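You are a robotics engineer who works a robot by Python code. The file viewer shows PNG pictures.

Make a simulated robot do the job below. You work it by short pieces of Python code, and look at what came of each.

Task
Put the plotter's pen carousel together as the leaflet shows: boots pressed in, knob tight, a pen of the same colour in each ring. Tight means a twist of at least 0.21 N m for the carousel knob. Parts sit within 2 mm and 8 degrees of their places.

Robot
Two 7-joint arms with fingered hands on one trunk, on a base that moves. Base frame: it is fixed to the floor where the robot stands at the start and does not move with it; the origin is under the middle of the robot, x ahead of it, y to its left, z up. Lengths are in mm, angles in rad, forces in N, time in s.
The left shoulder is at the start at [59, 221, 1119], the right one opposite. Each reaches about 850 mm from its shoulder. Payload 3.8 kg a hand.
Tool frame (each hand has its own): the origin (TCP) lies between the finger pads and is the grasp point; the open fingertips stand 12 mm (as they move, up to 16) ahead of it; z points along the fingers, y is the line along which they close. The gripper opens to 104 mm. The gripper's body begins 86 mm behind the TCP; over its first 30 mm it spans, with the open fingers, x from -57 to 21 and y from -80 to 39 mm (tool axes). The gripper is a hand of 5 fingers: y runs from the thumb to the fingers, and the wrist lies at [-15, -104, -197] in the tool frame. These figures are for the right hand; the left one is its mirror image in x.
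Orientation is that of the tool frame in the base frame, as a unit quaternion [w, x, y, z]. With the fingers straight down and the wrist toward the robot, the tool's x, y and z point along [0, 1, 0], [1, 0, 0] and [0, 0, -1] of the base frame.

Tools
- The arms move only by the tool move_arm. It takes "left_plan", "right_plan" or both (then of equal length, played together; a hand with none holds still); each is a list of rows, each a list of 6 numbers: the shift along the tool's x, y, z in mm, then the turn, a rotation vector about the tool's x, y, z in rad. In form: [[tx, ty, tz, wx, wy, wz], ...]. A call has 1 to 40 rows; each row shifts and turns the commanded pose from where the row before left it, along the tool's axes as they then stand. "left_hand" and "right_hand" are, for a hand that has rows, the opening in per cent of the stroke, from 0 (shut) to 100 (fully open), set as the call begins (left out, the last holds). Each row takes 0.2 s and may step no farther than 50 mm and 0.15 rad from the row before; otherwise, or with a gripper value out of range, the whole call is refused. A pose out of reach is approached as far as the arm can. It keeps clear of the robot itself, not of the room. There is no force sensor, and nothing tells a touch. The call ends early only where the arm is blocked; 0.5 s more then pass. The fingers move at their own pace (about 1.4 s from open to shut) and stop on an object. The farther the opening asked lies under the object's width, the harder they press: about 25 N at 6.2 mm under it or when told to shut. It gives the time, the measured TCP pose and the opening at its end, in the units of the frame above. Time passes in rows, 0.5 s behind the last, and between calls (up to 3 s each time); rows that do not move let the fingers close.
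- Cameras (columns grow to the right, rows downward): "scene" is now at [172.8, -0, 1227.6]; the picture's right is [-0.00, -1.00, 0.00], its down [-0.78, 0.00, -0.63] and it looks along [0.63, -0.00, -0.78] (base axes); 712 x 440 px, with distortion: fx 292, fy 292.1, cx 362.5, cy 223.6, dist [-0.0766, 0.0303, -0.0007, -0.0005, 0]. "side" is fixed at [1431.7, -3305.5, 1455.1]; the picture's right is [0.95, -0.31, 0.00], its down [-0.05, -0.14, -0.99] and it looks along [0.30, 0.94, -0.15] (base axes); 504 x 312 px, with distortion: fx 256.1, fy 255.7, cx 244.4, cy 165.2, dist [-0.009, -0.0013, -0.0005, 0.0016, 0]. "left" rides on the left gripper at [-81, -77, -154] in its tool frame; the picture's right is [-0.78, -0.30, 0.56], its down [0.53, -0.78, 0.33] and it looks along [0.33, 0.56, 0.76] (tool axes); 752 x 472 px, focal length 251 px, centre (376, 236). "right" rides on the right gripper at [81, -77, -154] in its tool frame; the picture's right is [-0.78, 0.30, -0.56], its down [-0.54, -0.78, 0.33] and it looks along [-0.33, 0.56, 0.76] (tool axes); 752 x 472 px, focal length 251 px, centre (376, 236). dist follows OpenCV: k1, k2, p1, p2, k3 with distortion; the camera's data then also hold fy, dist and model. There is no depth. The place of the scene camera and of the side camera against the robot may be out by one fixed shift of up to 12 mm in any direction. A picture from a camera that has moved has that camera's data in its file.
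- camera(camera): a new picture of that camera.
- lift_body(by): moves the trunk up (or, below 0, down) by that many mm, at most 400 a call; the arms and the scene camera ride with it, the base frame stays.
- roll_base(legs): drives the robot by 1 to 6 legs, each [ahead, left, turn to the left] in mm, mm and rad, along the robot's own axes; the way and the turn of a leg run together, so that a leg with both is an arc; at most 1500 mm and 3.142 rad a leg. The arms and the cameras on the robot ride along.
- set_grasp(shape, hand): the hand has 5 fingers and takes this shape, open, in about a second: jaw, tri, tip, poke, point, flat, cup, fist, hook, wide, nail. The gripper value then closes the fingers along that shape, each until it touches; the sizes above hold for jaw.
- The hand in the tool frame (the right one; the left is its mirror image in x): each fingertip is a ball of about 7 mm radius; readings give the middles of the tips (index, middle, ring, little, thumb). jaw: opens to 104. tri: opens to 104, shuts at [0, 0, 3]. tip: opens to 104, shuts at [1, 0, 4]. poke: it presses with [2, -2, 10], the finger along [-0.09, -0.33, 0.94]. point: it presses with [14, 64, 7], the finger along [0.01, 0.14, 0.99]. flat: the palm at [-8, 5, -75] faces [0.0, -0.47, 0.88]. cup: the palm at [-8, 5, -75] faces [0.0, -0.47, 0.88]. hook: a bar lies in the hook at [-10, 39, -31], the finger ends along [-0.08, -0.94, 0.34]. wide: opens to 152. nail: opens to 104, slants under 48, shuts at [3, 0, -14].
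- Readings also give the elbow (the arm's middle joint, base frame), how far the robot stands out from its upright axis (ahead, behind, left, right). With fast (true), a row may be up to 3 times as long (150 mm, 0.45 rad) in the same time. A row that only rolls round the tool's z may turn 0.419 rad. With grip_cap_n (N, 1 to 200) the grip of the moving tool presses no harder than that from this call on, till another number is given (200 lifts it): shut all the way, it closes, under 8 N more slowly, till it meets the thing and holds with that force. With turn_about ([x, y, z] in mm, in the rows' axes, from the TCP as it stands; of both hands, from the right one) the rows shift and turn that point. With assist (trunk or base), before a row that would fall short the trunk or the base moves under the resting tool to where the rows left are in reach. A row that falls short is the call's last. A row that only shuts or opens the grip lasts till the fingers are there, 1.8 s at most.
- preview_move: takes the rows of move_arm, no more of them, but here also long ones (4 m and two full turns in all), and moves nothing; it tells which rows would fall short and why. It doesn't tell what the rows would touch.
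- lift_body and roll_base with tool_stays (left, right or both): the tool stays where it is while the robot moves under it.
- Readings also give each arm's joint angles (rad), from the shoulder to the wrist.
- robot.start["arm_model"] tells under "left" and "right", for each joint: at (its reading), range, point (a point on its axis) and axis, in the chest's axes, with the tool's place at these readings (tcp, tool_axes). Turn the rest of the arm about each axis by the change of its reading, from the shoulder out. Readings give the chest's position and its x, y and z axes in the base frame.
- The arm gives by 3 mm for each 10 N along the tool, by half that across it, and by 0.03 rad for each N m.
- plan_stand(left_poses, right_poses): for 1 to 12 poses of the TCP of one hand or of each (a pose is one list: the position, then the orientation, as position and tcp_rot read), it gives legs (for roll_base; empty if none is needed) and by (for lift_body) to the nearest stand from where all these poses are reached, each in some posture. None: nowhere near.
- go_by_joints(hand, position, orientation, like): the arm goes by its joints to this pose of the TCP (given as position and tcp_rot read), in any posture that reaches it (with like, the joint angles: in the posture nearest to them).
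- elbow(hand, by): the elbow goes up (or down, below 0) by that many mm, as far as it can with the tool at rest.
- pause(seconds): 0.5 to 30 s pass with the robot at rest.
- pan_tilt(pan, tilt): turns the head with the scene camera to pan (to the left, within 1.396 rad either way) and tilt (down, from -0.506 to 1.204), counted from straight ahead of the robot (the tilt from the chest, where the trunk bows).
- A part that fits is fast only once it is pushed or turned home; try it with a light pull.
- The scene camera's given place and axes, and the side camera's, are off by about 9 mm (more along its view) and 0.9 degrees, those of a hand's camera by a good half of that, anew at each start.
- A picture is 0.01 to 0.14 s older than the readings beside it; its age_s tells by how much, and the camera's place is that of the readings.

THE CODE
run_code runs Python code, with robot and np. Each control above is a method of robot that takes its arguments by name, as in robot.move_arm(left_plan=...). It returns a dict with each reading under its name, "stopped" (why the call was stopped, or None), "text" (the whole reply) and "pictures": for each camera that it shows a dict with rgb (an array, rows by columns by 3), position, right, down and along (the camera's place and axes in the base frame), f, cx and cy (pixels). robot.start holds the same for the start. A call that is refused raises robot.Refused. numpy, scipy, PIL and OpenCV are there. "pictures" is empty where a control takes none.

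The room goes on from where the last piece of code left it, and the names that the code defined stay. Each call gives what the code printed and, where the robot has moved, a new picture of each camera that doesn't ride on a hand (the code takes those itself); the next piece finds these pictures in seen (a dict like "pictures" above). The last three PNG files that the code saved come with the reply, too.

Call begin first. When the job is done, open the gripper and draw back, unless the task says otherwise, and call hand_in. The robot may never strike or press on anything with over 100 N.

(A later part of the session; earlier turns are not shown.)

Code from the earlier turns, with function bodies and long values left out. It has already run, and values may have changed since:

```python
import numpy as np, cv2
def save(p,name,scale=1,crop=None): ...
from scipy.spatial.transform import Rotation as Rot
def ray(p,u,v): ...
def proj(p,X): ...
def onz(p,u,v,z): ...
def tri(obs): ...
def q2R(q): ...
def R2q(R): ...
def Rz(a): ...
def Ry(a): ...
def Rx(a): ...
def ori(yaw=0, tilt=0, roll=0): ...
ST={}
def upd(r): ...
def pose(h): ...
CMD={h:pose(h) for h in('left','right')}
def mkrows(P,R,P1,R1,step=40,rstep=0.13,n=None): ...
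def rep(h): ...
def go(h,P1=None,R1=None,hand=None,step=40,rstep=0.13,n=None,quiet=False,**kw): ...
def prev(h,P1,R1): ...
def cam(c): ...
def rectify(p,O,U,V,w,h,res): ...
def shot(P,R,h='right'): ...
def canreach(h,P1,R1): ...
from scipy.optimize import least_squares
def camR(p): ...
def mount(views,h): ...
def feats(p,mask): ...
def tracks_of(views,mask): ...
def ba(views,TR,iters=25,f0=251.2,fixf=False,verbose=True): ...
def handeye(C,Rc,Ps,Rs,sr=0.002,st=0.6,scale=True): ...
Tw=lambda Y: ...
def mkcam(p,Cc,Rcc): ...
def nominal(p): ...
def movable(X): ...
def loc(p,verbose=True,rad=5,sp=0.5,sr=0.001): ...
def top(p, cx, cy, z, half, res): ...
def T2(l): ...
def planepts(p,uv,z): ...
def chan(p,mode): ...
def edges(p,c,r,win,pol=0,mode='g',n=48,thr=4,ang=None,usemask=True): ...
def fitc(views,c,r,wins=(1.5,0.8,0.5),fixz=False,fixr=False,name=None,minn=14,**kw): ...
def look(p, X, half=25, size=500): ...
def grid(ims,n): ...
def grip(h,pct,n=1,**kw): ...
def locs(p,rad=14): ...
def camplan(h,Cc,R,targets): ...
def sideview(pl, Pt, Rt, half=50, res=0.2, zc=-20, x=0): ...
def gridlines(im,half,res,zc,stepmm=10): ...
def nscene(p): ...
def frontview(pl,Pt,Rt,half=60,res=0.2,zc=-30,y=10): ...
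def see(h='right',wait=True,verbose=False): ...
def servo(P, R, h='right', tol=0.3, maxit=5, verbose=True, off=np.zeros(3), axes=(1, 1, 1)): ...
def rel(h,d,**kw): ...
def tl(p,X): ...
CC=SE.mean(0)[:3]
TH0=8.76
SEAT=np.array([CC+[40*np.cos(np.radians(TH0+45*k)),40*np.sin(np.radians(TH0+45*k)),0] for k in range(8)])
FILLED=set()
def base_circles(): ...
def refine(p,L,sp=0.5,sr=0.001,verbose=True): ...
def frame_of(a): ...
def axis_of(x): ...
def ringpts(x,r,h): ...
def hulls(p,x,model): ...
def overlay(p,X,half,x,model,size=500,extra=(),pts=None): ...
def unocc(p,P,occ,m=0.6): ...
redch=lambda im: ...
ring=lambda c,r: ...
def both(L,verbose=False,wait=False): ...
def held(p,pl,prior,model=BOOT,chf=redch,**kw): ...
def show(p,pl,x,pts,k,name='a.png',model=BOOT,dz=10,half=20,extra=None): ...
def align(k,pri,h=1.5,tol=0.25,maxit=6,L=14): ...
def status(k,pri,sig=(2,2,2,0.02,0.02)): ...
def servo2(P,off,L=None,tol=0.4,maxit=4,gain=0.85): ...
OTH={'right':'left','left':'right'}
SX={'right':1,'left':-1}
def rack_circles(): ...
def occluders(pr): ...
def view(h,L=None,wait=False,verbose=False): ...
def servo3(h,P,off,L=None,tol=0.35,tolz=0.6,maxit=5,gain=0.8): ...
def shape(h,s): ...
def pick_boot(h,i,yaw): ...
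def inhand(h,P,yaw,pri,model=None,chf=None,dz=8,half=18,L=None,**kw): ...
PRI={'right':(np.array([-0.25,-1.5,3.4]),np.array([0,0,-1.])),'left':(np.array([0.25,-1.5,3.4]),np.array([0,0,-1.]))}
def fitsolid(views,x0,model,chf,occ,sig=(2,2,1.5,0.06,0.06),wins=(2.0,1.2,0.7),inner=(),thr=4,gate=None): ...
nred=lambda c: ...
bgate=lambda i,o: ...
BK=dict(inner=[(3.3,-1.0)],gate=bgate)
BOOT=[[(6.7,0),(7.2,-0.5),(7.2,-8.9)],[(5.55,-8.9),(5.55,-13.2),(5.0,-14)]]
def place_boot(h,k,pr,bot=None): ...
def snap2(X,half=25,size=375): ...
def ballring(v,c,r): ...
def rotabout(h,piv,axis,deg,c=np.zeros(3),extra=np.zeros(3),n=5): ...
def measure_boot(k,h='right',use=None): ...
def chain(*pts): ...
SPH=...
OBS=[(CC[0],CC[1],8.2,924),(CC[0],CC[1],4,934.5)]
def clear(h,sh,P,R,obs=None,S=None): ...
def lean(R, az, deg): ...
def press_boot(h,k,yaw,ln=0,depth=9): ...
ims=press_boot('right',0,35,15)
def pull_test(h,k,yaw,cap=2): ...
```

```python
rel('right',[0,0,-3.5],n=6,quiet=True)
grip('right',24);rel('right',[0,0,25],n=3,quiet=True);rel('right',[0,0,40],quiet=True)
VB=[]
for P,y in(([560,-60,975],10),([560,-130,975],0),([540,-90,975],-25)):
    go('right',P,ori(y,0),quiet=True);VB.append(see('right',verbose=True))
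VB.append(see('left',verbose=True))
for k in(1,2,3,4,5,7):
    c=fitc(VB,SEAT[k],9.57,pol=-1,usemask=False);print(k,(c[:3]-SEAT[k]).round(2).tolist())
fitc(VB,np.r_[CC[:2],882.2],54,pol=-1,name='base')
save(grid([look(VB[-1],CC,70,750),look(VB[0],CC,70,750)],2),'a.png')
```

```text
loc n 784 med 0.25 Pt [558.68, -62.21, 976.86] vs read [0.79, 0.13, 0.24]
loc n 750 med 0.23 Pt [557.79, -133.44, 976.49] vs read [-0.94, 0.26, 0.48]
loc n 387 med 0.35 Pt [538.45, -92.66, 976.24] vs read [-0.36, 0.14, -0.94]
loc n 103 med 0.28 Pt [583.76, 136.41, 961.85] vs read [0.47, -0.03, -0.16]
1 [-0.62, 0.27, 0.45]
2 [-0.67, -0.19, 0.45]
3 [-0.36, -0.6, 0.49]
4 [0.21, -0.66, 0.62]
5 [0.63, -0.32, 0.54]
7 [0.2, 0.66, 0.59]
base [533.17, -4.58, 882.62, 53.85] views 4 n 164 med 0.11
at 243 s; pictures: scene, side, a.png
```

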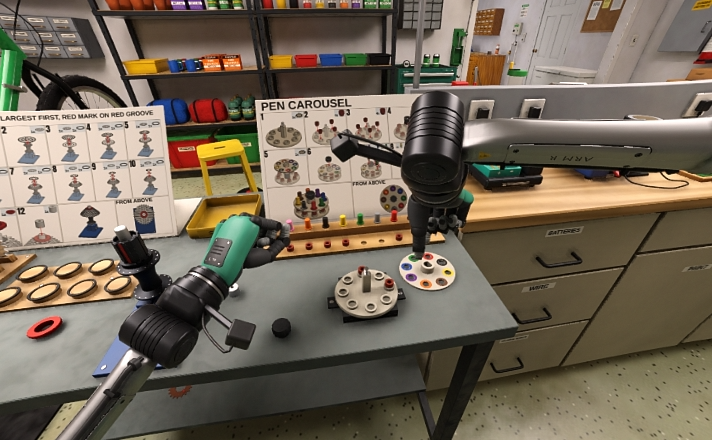

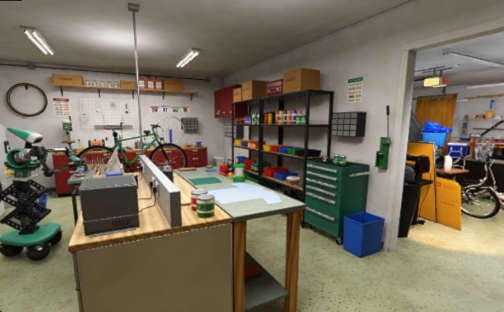

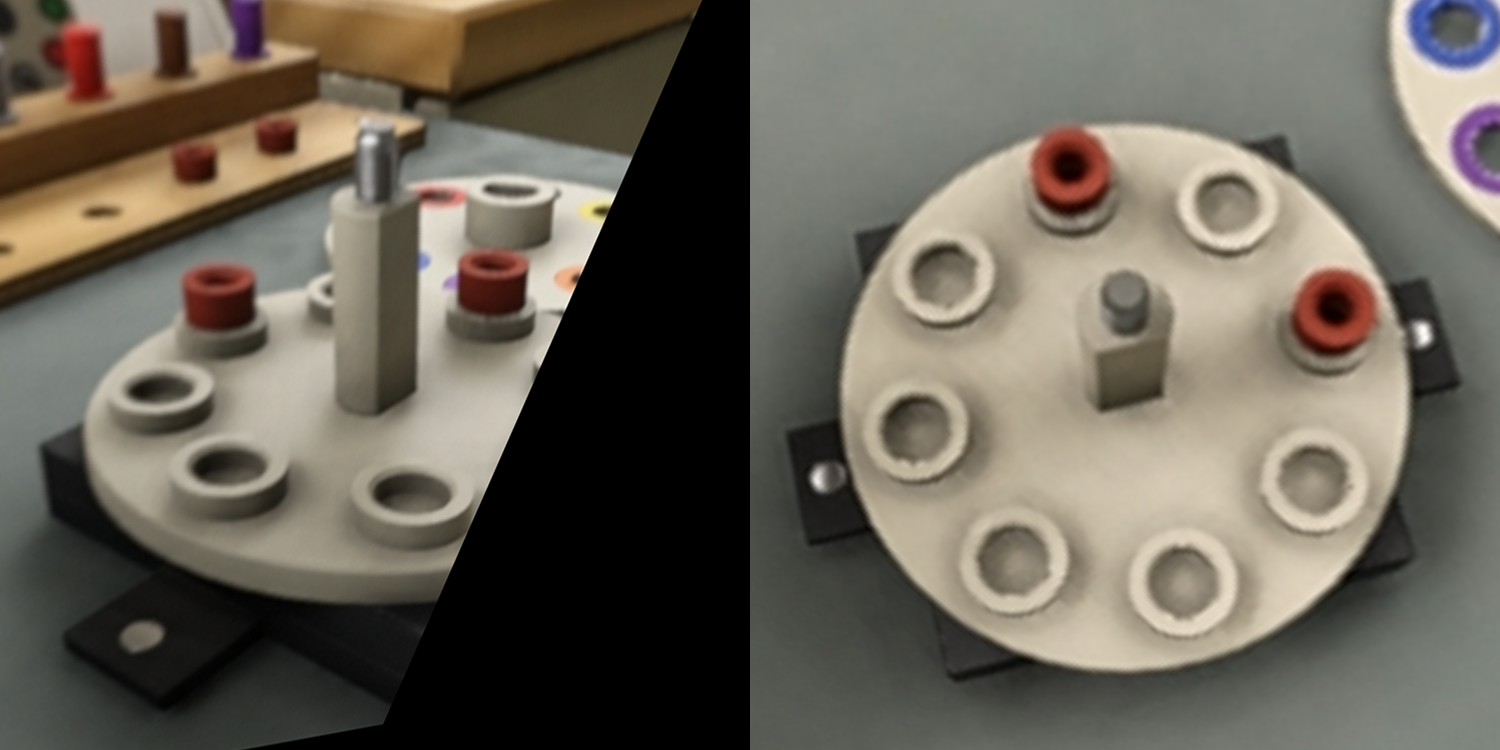

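```python
def update_base(views,verbose=True):
    global TH0,SEAT,CC,OBS
    x=np.array([CC[0],CC[1],TH0])
    seats=lambda x:np.array([[x[0]+40*np.cos(np.radians(x[2]+45*k)),x[1]+40*np.sin(np.radians(x[2]+45*k)),887.5] for k in range(8)])
    for win in(1.5,0.7):
        S=seats(x);E=[]
        for vi,p in enumerate(views):
            for k in range(8):
                if k in FILLED: continue
                e=edges(p,S[k],9.57,win,pol=-1,n=32,usemask=False,thr=5)
                if len(e)>12: E.append((vi,k,planepts(p,e,887.5)[:,:2]))
            e=edges(p,[x[0],x[1],882.2],54,win,pol=-1,n=96,usemask=False,thr=5)
            if len(e)>12: E.append((vi,8,planepts(p,e,882.2)[:,:2]))
        def rr(y):
            S=seats(y[:3]);o=y[3:].reshape(-1,2)
            return np.concatenate([np.linalg.norm(P+o[vi]-(S[k,:2] if k<8 else y[:2]),axis=1)-(9.57 if k<8 else 54) for vi,k,P in E]+[y[3:]*0.3])
        s=least_squares(rr,np.r_[x,np.zeros(2*len(views))],loss='cauchy',f_scale=0.25);x=s.x[:3]
    if verbose: print('  base',x.round(2).tolist(),'med',np.median(np.abs(s.fun)).round(2))
    TH0=x[2];CC=np.array([x[0],x[1],887.5]);SEAT=seats(x)
update_base(VB)
def seg_dist(a,b,c):
    t=np.clip((c-a)@(b-a)/((b-a)@(b-a)),0,1);return np.linalg.norm(a+t*(b-a)-c)
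def stack_gap(h='left'):
    P,R=pose(h);w=P+R@[-15*SX[h],-104,-197];e=np.array(ST[h+'_elbow'])
    return round(min(seg_dist(e,w,np.array([495,335,z])) for z in range(900,1041,10)))
rel('left',[-30,0,150],quiet=True);print(stack_gap())
RoR=ori(10,60,15);PoR=camplan('right',[385,-139,990],RoR,[[533,-5,890],[494,-11,890],[501,19,890]])
go('right',[560,-190,1060],ori(0,10),quiet=True);shape('right','fist')
print(canreach('right',PoR+[0,0,90],RoR))
go('right',PoR+[0,0,90],RoR);print(ST['right_elbow'],ST['right_joint angles'])
print(canreach('right',PoR,RoR),canreach('left',[580,130,1050],ori(20,0)))
```

```text
base [533.35, -4.7, 9.73] med 0.09
187
TCP [ 582.  -140.9  975.4] wrist [ 383.2 -242.5  978.5] tips [ 621.8 -131.3 1026.9] [ 557.8 -142.6  914.3] pix [[93.0, 320.0], [1.0, 348.0], [-32.0, 314.0]]
True
right t 250.5 P [ 580.3 -144.8 1065.9] err [-1.7 -3.9  0.5] rot err [0.23, -0.02, 0.05] open 0.1 stop None
[143.5, -411.5, 911.8] [0.426, 0.723, -0.22, 2.234, -2.862, 0.504, -2.463]
True True
at 250 s; pictures: scene, side
```

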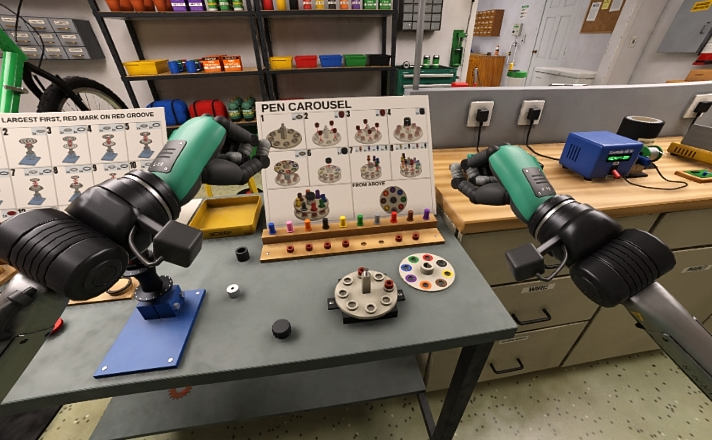

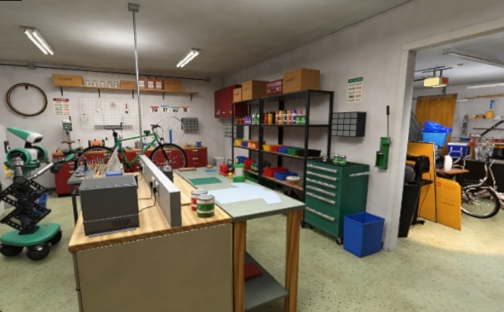

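```python
Tg=[[533,-5,890],[494,-11,890],[501,19,890],[527,35,890],[510,-37,890],[670,100,880]]
for Cc,o in [([380,-175,980],(22,55,15)),([380,-175,980],(20,55,22)),([400,-180,975],(25,55,22))]:
    camplan('right',Cc,ori(*o),Tg)
RoR=ori(20,55,22);PoR=camplan('right',[385,-180,985],RoR,Tg)
print(canreach('right',PoR,RoR))
go('right',PoR+[0,0,60],RoR,quiet=True);go('right',PoR,RoR,step=20);print(ST['right_elbow'],ST['right_joint angles'])
go('left',[570,130,1080],ori(15,15));print(stack_gap(),ST['left_elbow'],ST['left_joint angles'])
go('left',[590,110,1030],ori(40,0));print(stack_gap(),ST['left_elbow'],ST['left_joint angles'])
p=view('right',base_circles(),verbose=True);save(p,'a.png',2)
```

```text
TCP [ 571.3 -136.7  948.6] wrist [ 398.9 -276.9  970.3] tips [ 612.2 -117.3  996.3] [ 543.1 -145.3  889.8] pix [[175.0, 270.0], [117.0, 277.0], [102.0, 255.0], [133.0, 247.0], [173.0, 294.0], [220.0, 240.0]]
TCP [ 567.5 -122.2  946.8] wrist [ 405.1 -274.6  963.1] tips [ 608.4 -103.3  994.7] [ 538.3 -128.8  888.2] pix [[202.0, 287.0], [150.0, 296.0], [136.0, 277.0], [162.0, 267.0], [201.0, 310.0], [241.0, 255.0]]
TCP [ 582.2 -111.1  941.8] wrist [ 433.7 -277.   958.1] tips [621.2 -88.7 989.7] [ 553.7 -120.2  883.2] pix [[204.0, 285.0], [146.0, 292.0], [137.0, 273.0], [168.0, 265.0], [197.0, 308.0], [254.0, 257.0]]
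TCP [ 572.5 -127.2  951.8] wrist [ 410.1 -279.6  968.1] tips [ 613.4 -108.3  999.7] [ 543.3 -133.8  893.2] pix [[189.0, 291.0], [133.0, 301.0], [120.0, 281.0], [150.0, 271.0], [186.0, 315.0], [235.0, 257.0]]
True
right t 252.4 P [ 570.2 -130.1  951.8] err [-2.3 -2.9  0. ] rot err [0.07, -0.26, 0.19] open 0.1 stop None
[131.0, -458.8, 966.3] [0.459, 1.014, -0.538, 2.004, -2.527, -0.019, -2.534]
left t 254.6 P [ 572.8  129.3 1079.1] err [ 2.8 -0.7 -0.9] rot err [0.06, -0.15, 0.25] open 0.1 stop None
178 [317.2, 286.7, 991.6] [1.187, 0.276, -0.546, 1.944, 0.126, -2.009, 0.731]
left t 256.0 P [ 591.4  108.3 1029.1] err [ 1.4 -1.7 -0.9] rot err [0.1, -0.05, -0.05] open 0.1 stop None
169 [335.9, 311.9, 1103.4] [1.644, 0.407, -1.141, 1.55, 0.757, -2.014, 1.506]
loc n 164 med 0.3 Pt [570.35, -129.95, 953.35] vs read [-0.32, 0.43, -0.26]
  refine right n 212 med 0.24 dPt [0.36, -0.42, -0.07]
at 256 s; pictures: scene, side, a.png
```

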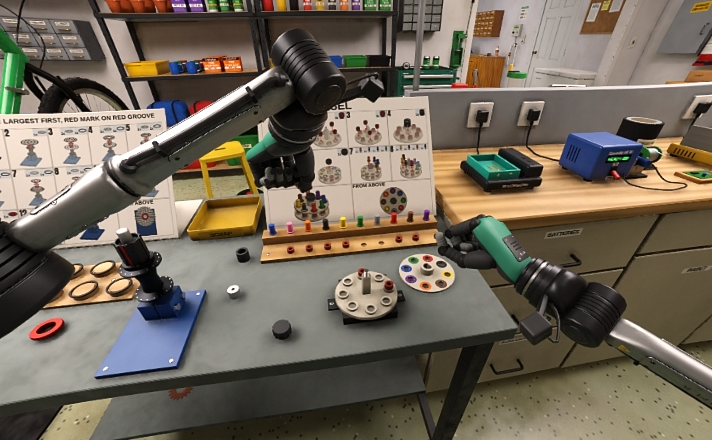

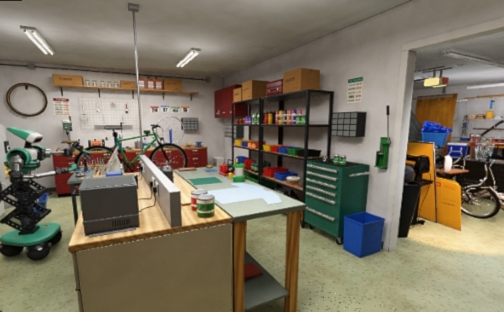

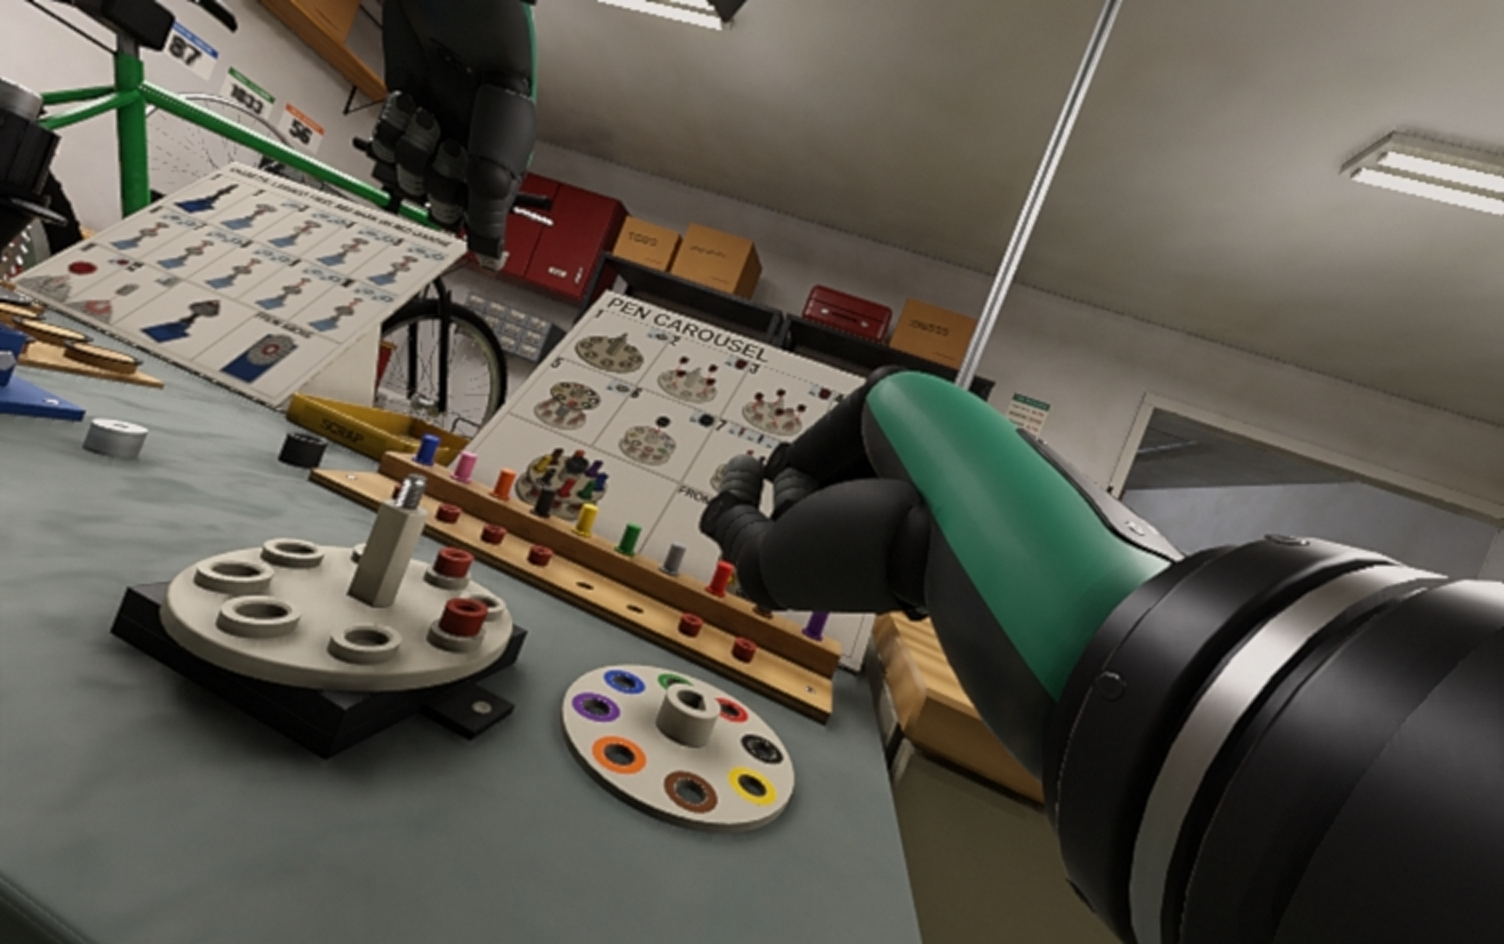

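```python
upd(robot.elbow(hand='left',by=120));print(ST['left_elbow'],ST['left_joint angles']);rep('left')
shape('left','tip');grip('left',27,grip_cap_n=6);print(ST['left_fingertips'])
ims=pick_boot('left',3,48);print(stack_gap(),ST['left_joint angles'])
pr,im2=inhand('left',SEAT[2]+[0,1,25],-10,PRI['left'],**BK);print(stack_gap(),ST['left_joint angles'])
save(grid(ims+im2,3),'a.png')
```

```text
[314.6, 323.2, 1225.0] [2.152, 0.454, -1.796, 1.548, 1.3, -1.658, 1.728]
left t 257.4 P [ 592.5  109.2 1028.5] err [ 2.5 -0.8 -1.5] rot err [0.15, 0.06, 0.05] open 0.1 stop None
[[-0.5, 18.1, 3.4], [9.5, -3.8, -48.4], [25.0, -6.8, -55.5], [35.6, -8.1, -62.9], [0.0, -19.7, 2.2]]
  servo it 2 e [0.27, 0.09, 0.24]
  boot seen at [0.1, -0.22] 3.32
  servo it 2 e [0.01, 0.15, -0.35]
  closed 13.9 [-0.8, 12.5, 3.4] [-0.2, -11.7, 3.2]
  lifted 13.9
238 [1.826, -0.031, -1.588, 0.764, 0.995, -1.646, 1.592]
  inhand top [0.46, 0.26, 1.51] axis deg [0.9, 1.9]
176 [1.758, 0.651, -1.62, 1.943, 0.965, -1.272, 1.222]
at 274 s; pictures: scene, side, a.png
```

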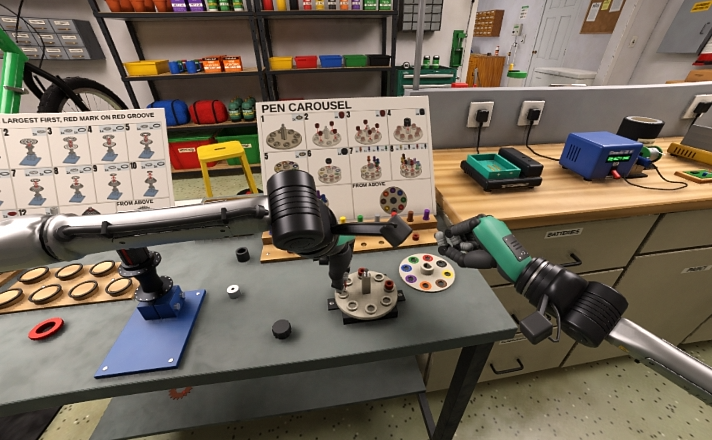

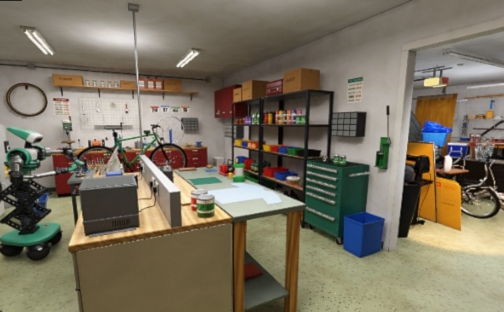

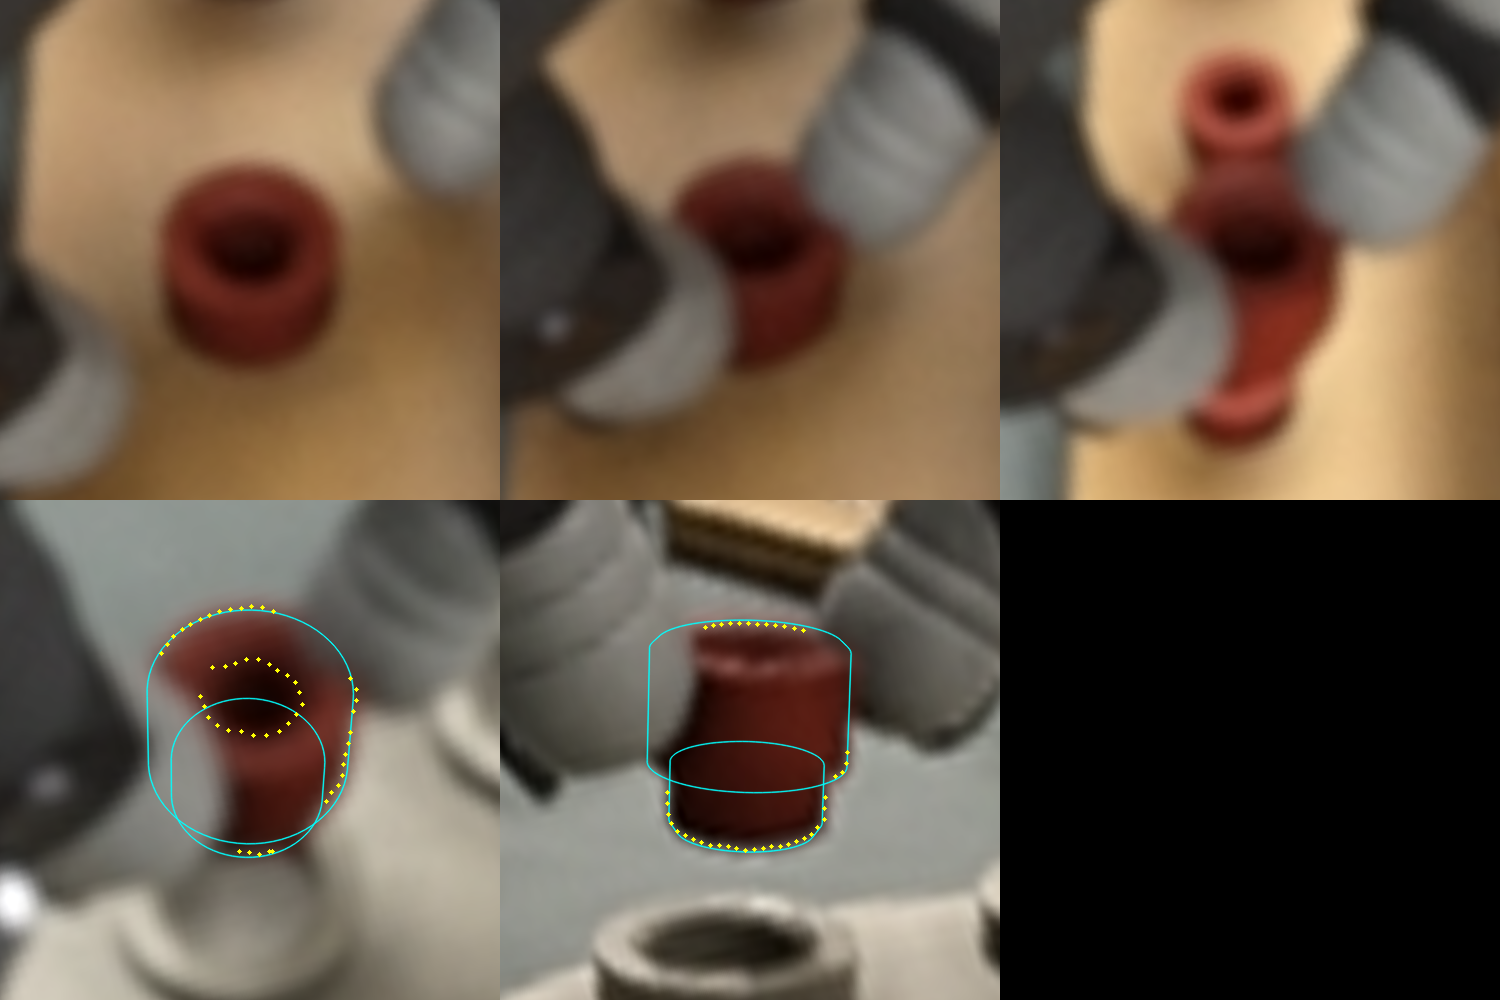

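```python
def place_boot(h,k,pr,bot=None):
    bot=pr[0]-14*pr[1] if bot is None else np.array(bot)
    update_base([view(h),view(OTH[h])])
    L=base_circles();ims=[]
    p,e=servo3(h,SEAT[k]+[0,0,2.0],bot,L,tol=0.3,tolz=0.8,maxit=8,gain=0.7)
    c0=p['Pt']-CMD[h][0]
    def snap():
        p=view(h,L);pl=view(OTH[h],L)
        d=p['Pt']-CMD[h][0]-c0;b=p['Pt']+p['Rt']@bot-SEAT[k]
        print('  bot-seat',b.round(1),'defl',d.round(1),'open',ST[h+'_opening'])
        ims.append([overlay(v,SEAT[k]+[0,0,6],18,None,None,375,[ring(SEAT[k],9.57)]) for v in(p,pl)]);return b,d
    snap()
    rel(h,[e[0]*.5,e[1]*.5,-4+e[2]],n=4,quiet=True);b,d=snap()
    if d[2]<1.0 and b[2]>-3:
        rel(h,[-b[0]*.5,-b[1]*.5,-1.8],n=3,quiet=True);b,d=snap()
    return ims,b,d
def montage(ims,name='a.png'): save(grid([a[0] for a in ims]+[a[1] for a in ims],len(ims)),name)
ims,b,d=place_boot('left',2,pr);montage(ims)
```

```text
base [533.03, -4.48, 9.7] med 0.16
  servo it 4 e [-0.16, -0.06, 0.18]
  bot-seat [0.1 0.  1.9] defl [-0.  -0.   0.1] open 13.8
  bot-seat [ 0.2  0.1 -2.3] defl [ 0.1  0.1 -0.3] open 13.8
  bot-seat [ 0.3 -0.1 -2.9] defl [ 0.3 -0.1  0.9] open 13.8
at 279 s; pictures: scene, side, a.png
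```

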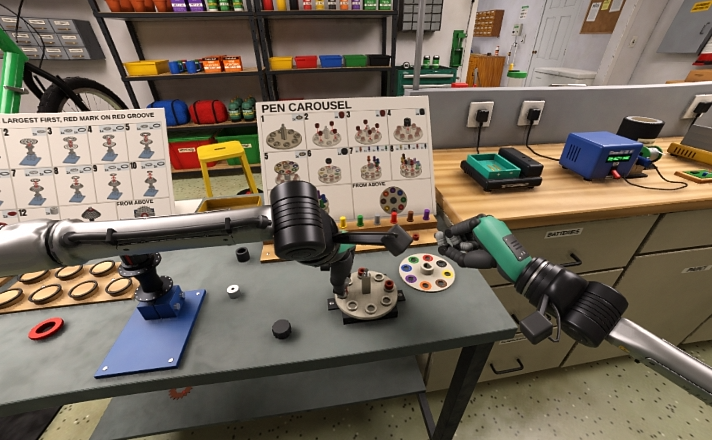

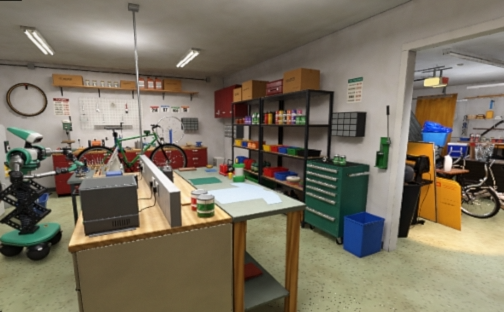

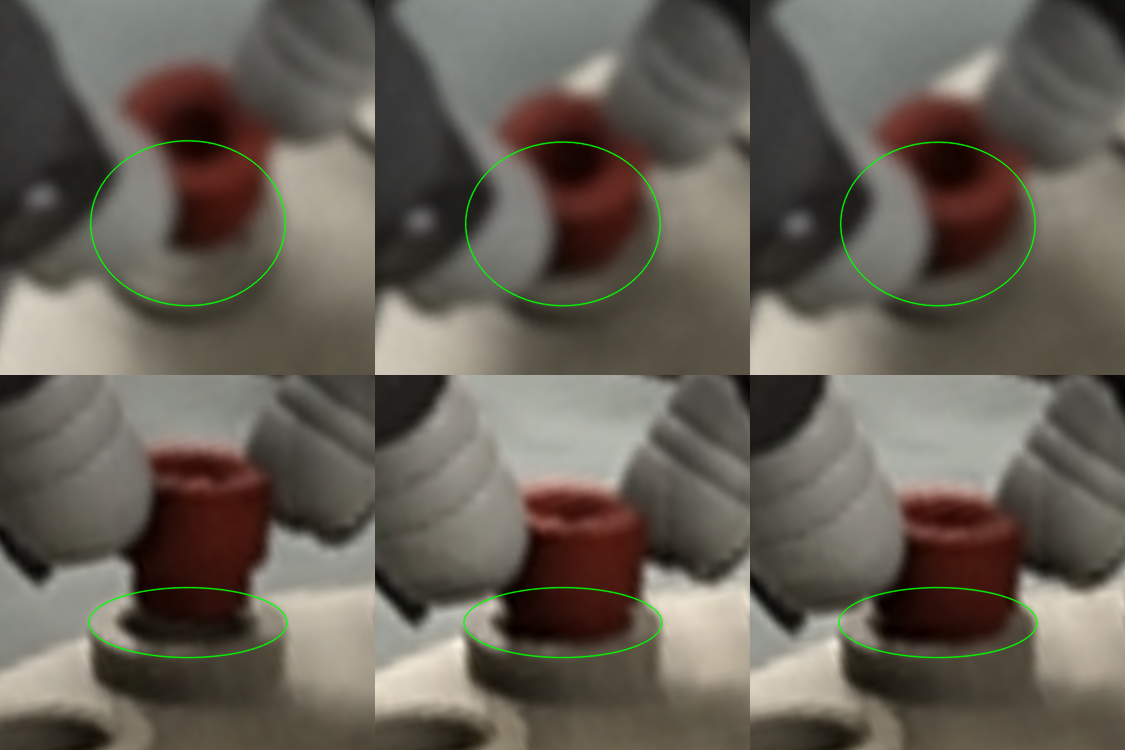

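```python
def release_boot(h,k):
    rel(h,[0,0,0.6],n=1,quiet=True);grip(h,24);FILLED.add(k)
    rel(h,[0,0,18],n=4,quiet=True);rel(h,[0,0,42],quiet=True)
    return measure_boot(k,h)
i1=release_boot('left',2)
save(grid(i1,2),'a.png')
```

```text
boot 2 top-seat [0.33, 0.26, 8.98] tilt [0. 0.]
at 283 s; pictures: scene, side, a.png
```

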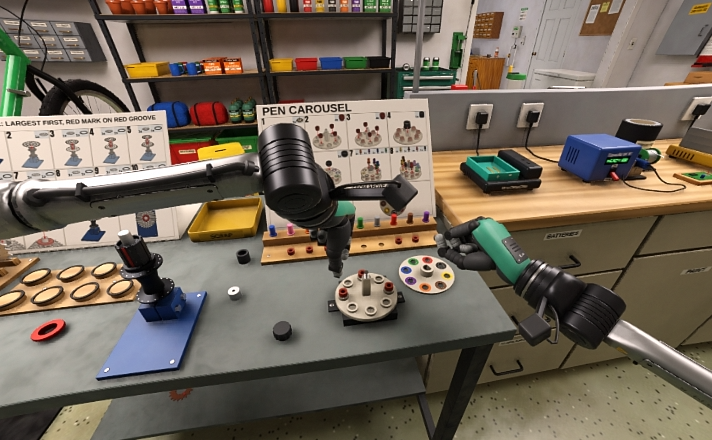

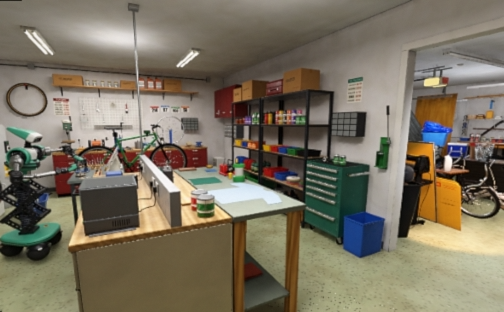

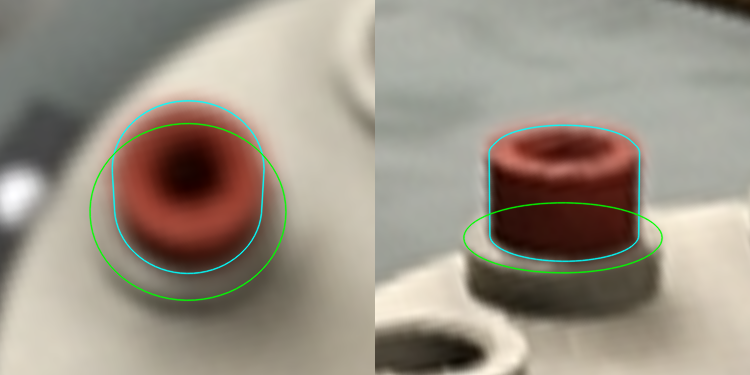

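```python
def pull_test(h,k,yaw,cap=3,steps=(0,2,1.5)):
    if CMD[h][0][2]<945: rel(h,[0,0,960-CMD[h][0][2]],quiet=True)
    shape(h,'tip');R=ori(yaw,0);Lc=base_circles();off=np.array([0.2*SX[h],-0.8 if h=='right' else 0,0])
    assert clear(h,'tip',SEAT[k]+[0,0,12],R)>2
    go(h,SEAT[k]+[0,0,72],R,hand=25,quiet=True,grip_cap_n=cap)
    go(h,SEAT[k]+[0,0,26],R,step=16,quiet=True)
    p,e=servo3(h,SEAT[k]+[0,0,25],off,Lc,tol=0.6,tolz=1.5)
    rel(h,e+[0,0,-11],n=3,quiet=True)
    p,e=servo3(h,SEAT[k]+[0,0,12],off,Lc,tol=0.45,tolz=0.6,maxit=4)
    grip(h,0,grip_cap_n=cap);upd(robot.pause(seconds=0.5));ims=[]
    c0=None
    for dz in steps:
        if dz: rel(h,[0,0,dz],n=4,quiet=True)
        p=view(h);pl=view(OTH[h])
        if c0 is None: c0=p['Pt']-CMD[h][0]
        print('  pull Pt-seat',p['Pt']-SEAT[k],'defl',p['Pt']-CMD[h][0]-c0,'open',ST[h+'_opening'])
        ims.append([overlay(v,SEAT[k]+[0,0,4],16,np.r_[SEAT[k]+[0,0,9.2],0,0],[BOOT[0]],375,[ring(SEAT[k],9.57)]) for v in(p,pl)])
    rel(h,[0,0,-sum(steps)+0.3],n=4,quiet=True);grip(h,24)
    rel(h,[0,0,18],n=4,quiet=True);rel(h,[0,0,42],quiet=True)
    return ims
ims=pull_test('left',2,-10);montage(ims,'a.png')
i2=press_boot('left',2,-10,0)
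i2+=measure_boot(2,'left');save(grid(i2,4),'b.png')
ims=pull_test('left',2,-10);montage(ims,'c.png')
```

```text
servo it 3 e [-0.08, 0.01, -0.64]
  servo it 2 e [0.3, 0.18, 0.28]
  pull Pt-seat [ 0.1 -0.1 12. ] defl [0. 0. 0.] open 9.5
  pull Pt-seat [-0.3 -0.1 13.3] defl [-0.3 -0.  -0.7] open 9.4
  pull Pt-seat [ 0.1 -0.2 14.4] defl [ 0.1 -0.1 -1.1] open 9.4
  poke tip [-1.8  1.4  4.3]
  servo it 5 e [-0.72, -0.11, 0.15]
  ball-seat [-1.2 -0.5 16.9] defl [-0.2 -0.2  0.5]
  ball-seat [-2.1 -0.1 14.6] defl [-0.7 -0.3  1.1]
  ball-seat [-1.7 -0.2 14.3] defl [-0.3 -0.3  3.7]
  ball-seat [-2.3 -0.9 15.8] defl [-0.3 -0.4  6.5]
boot 2 top-seat [0.83, 0.06, 9.07] tilt [ 0.2 -0.2]
  servo it 2 e [0.31, 0.02, 0.35]
  servo it 1 e [0.22, -0.02, 0.07]
  pull Pt-seat [ 0.4 -0.3 11.9] defl [0. 0. 0.] open 11.0
  pull Pt-seat [ 0.2 -0.2 13.9] defl [-0.2  0.1  0. ] open 10.6
  pull Pt-seat [ 0.3 -0.7 15.8] defl [-0.1 -0.4  0.4] open 10.5
at 325 s; pictures: scene, side, a.png, b.png, c.png
```

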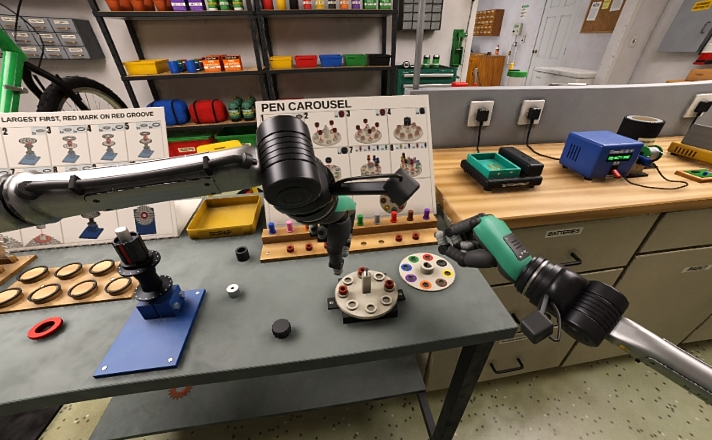

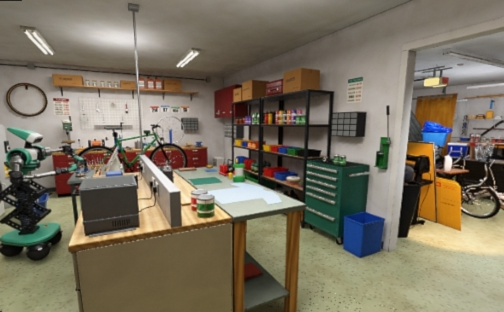

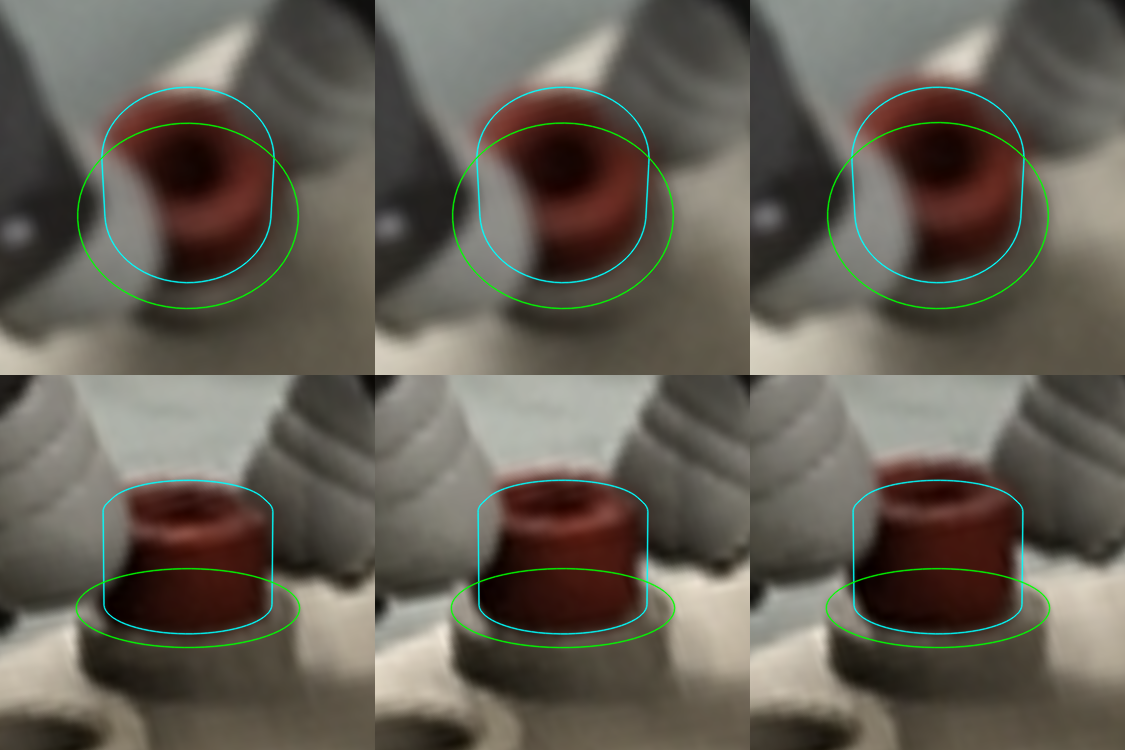

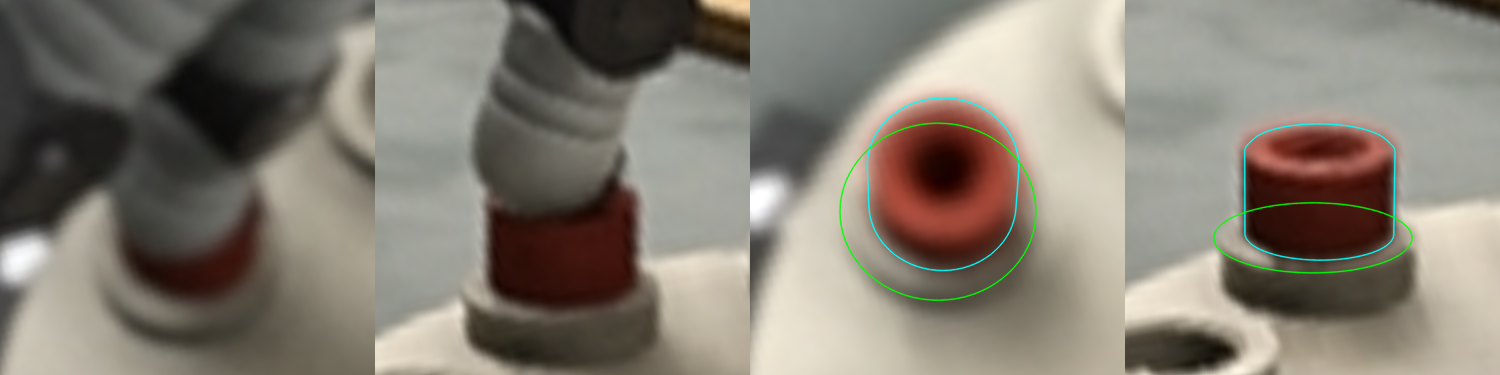

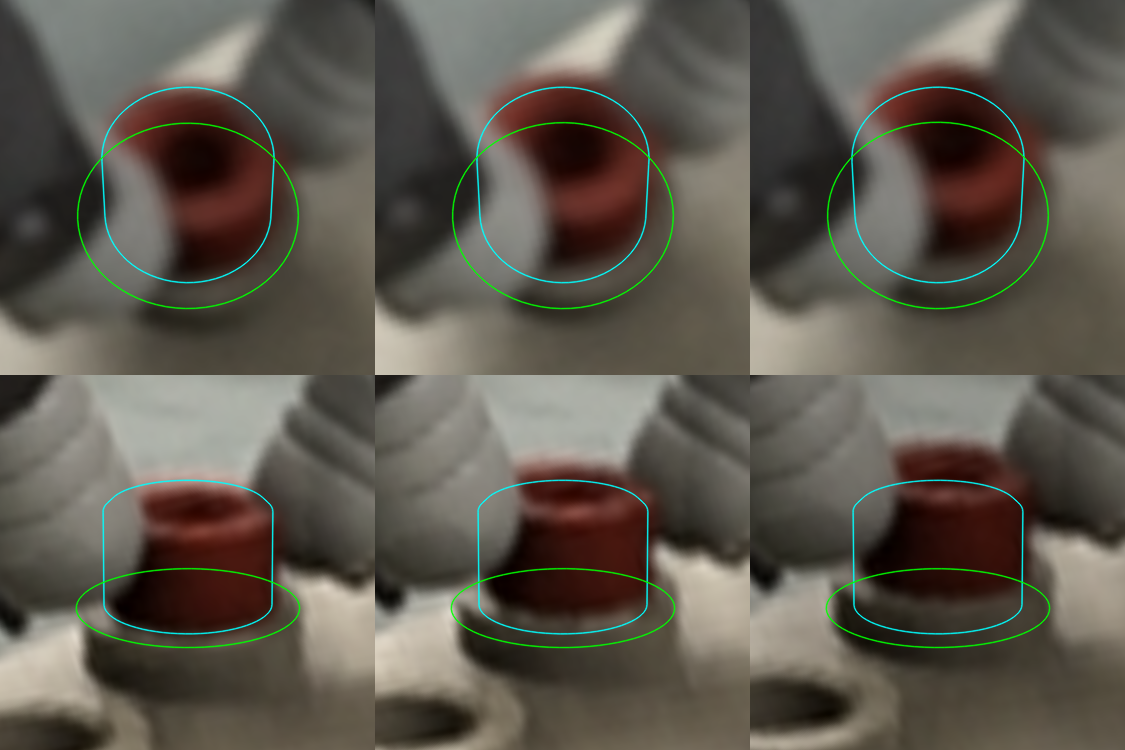

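```python
PRI['left']=(np.array([0.3,0.2,1.8]),np.array([0,0,-1.]))
ims=pick_boot('left',2,48)
update_base([view('right')])
pr,im2=inhand('left',SEAT[3]+[0,1,26],10,PRI['left'],**BK)
save(grid(ims+im2,3),'a.png')
rel('right',[0,-55,0],quiet=True)
rel('left',[-6,-3,12],quiet=True)
print(canreach('left',SEAT[4]+[0,0,12],ori(52,0)))
```

```text
servo it 2 e [0.43, -0.15, -0.3]
  boot seen at [-0.11, -0.25] 3.45
  servo it 2 e [0.06, -0.09, -0.38]
  closed 9.9 [-1.2, 12.2, 4.2] [-0.1, -13.0, 2.7]
  lifted 9.9
  base [533.11, -4.98, 9.28] med 0.23
  inhand top [-0.74, -0.74, 1.02] axis deg [-0.6, 2.1]
True
at 340 s; pictures: scene, side, a.png
```

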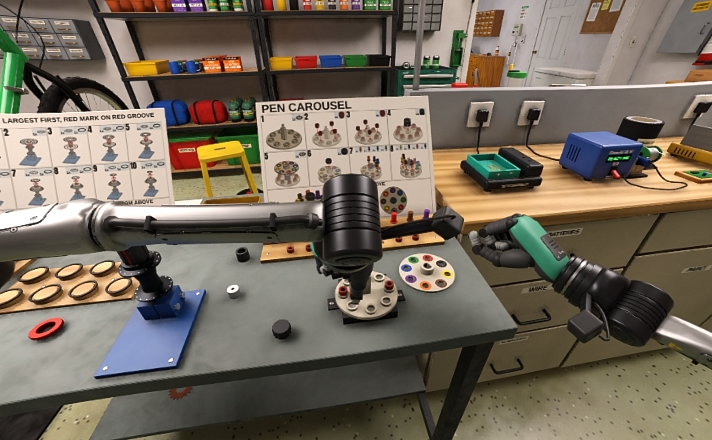

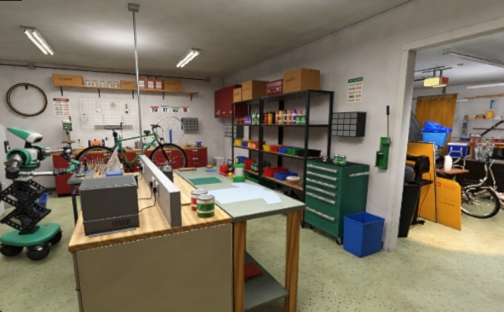

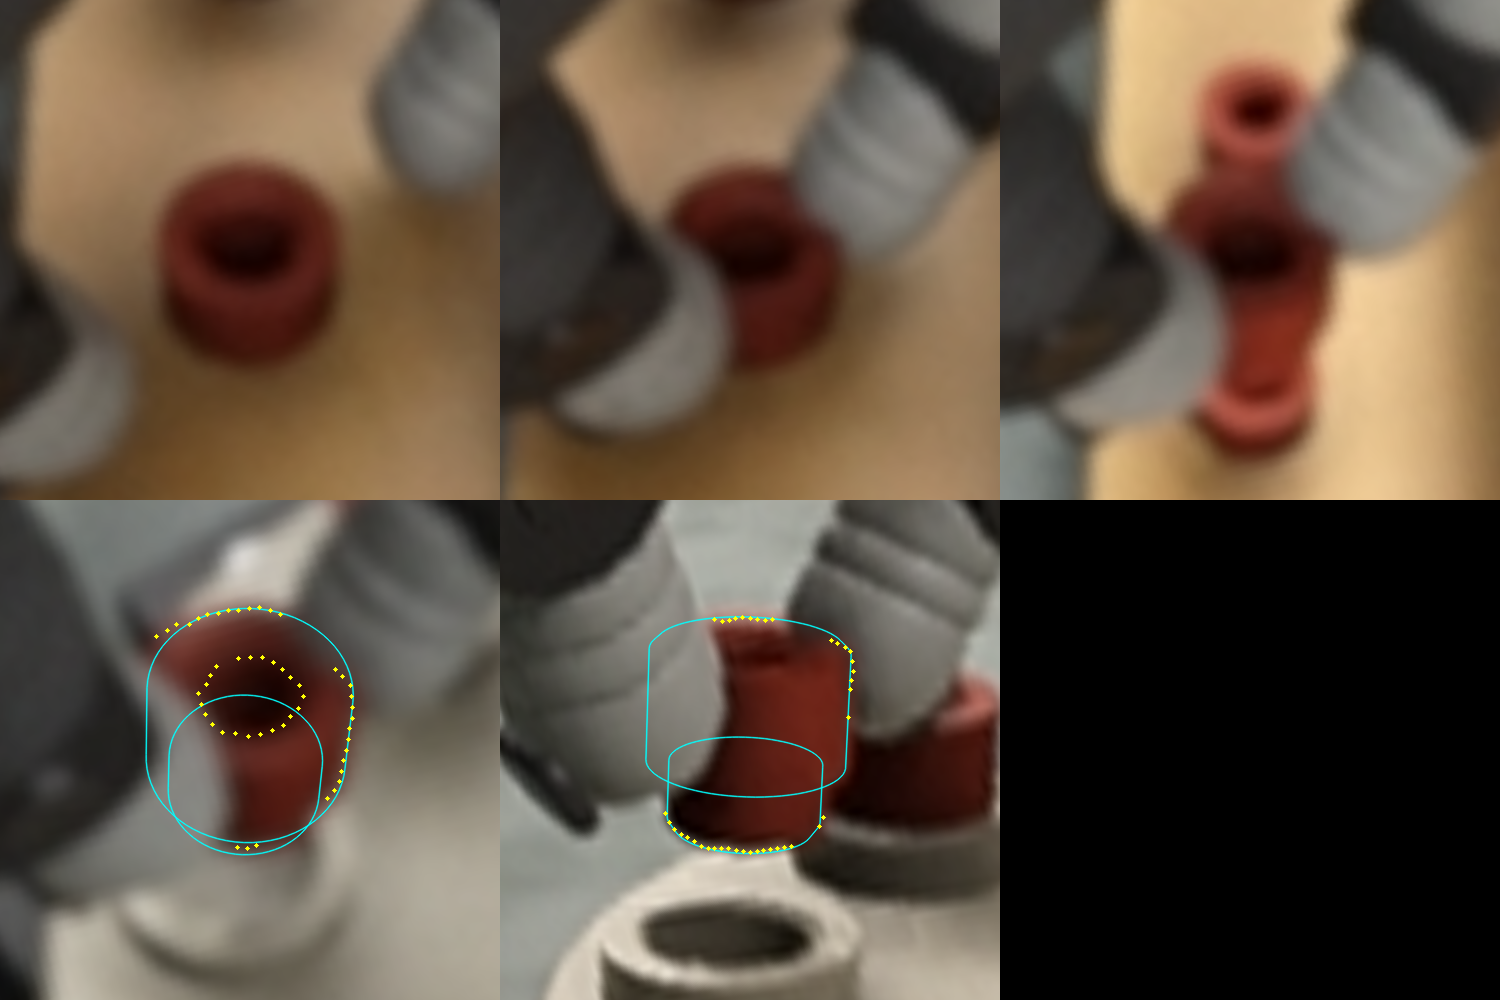

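```python
rel('left',[0,0,30],quiet=True)
go('left',SEAT[4]+[0,0,68],ori(52,0),quiet=True)
go('left',SEAT[4]+[0,0,25],step=15);print(ST['left_joint angles'])
ims,b,d=place_boot('left',4,pr);montage(ims)
```

```text
left t 343.4 P [494.5 -13.  910.3] err [ 0.9 -1.6 -2.2] rot err [0.07, -0.15, -0.07] open 10.3 stop None
[1.963, 0.117, -1.838, 1.607, 1.332, -1.787, 2.347]
  base [532.82, -5.03, 9.1] med 0.22
  servo it 5 e [0.24, 0.08, 0.23]
  bot-seat [-0.2 -0.1  1.8] defl [ 0. -0. -0.] open 10.3
loc: few matches 9
  bot-seat [-0.7 -0.3 -2.3] defl [-0.6 -0.3 -0.3] open 10.3
  bot-seat [-0.   0.1 -3.9] defl [-0.3 -0.  -0.1] open 10.3
at 348 s; pictures: scene, side, a.png
```

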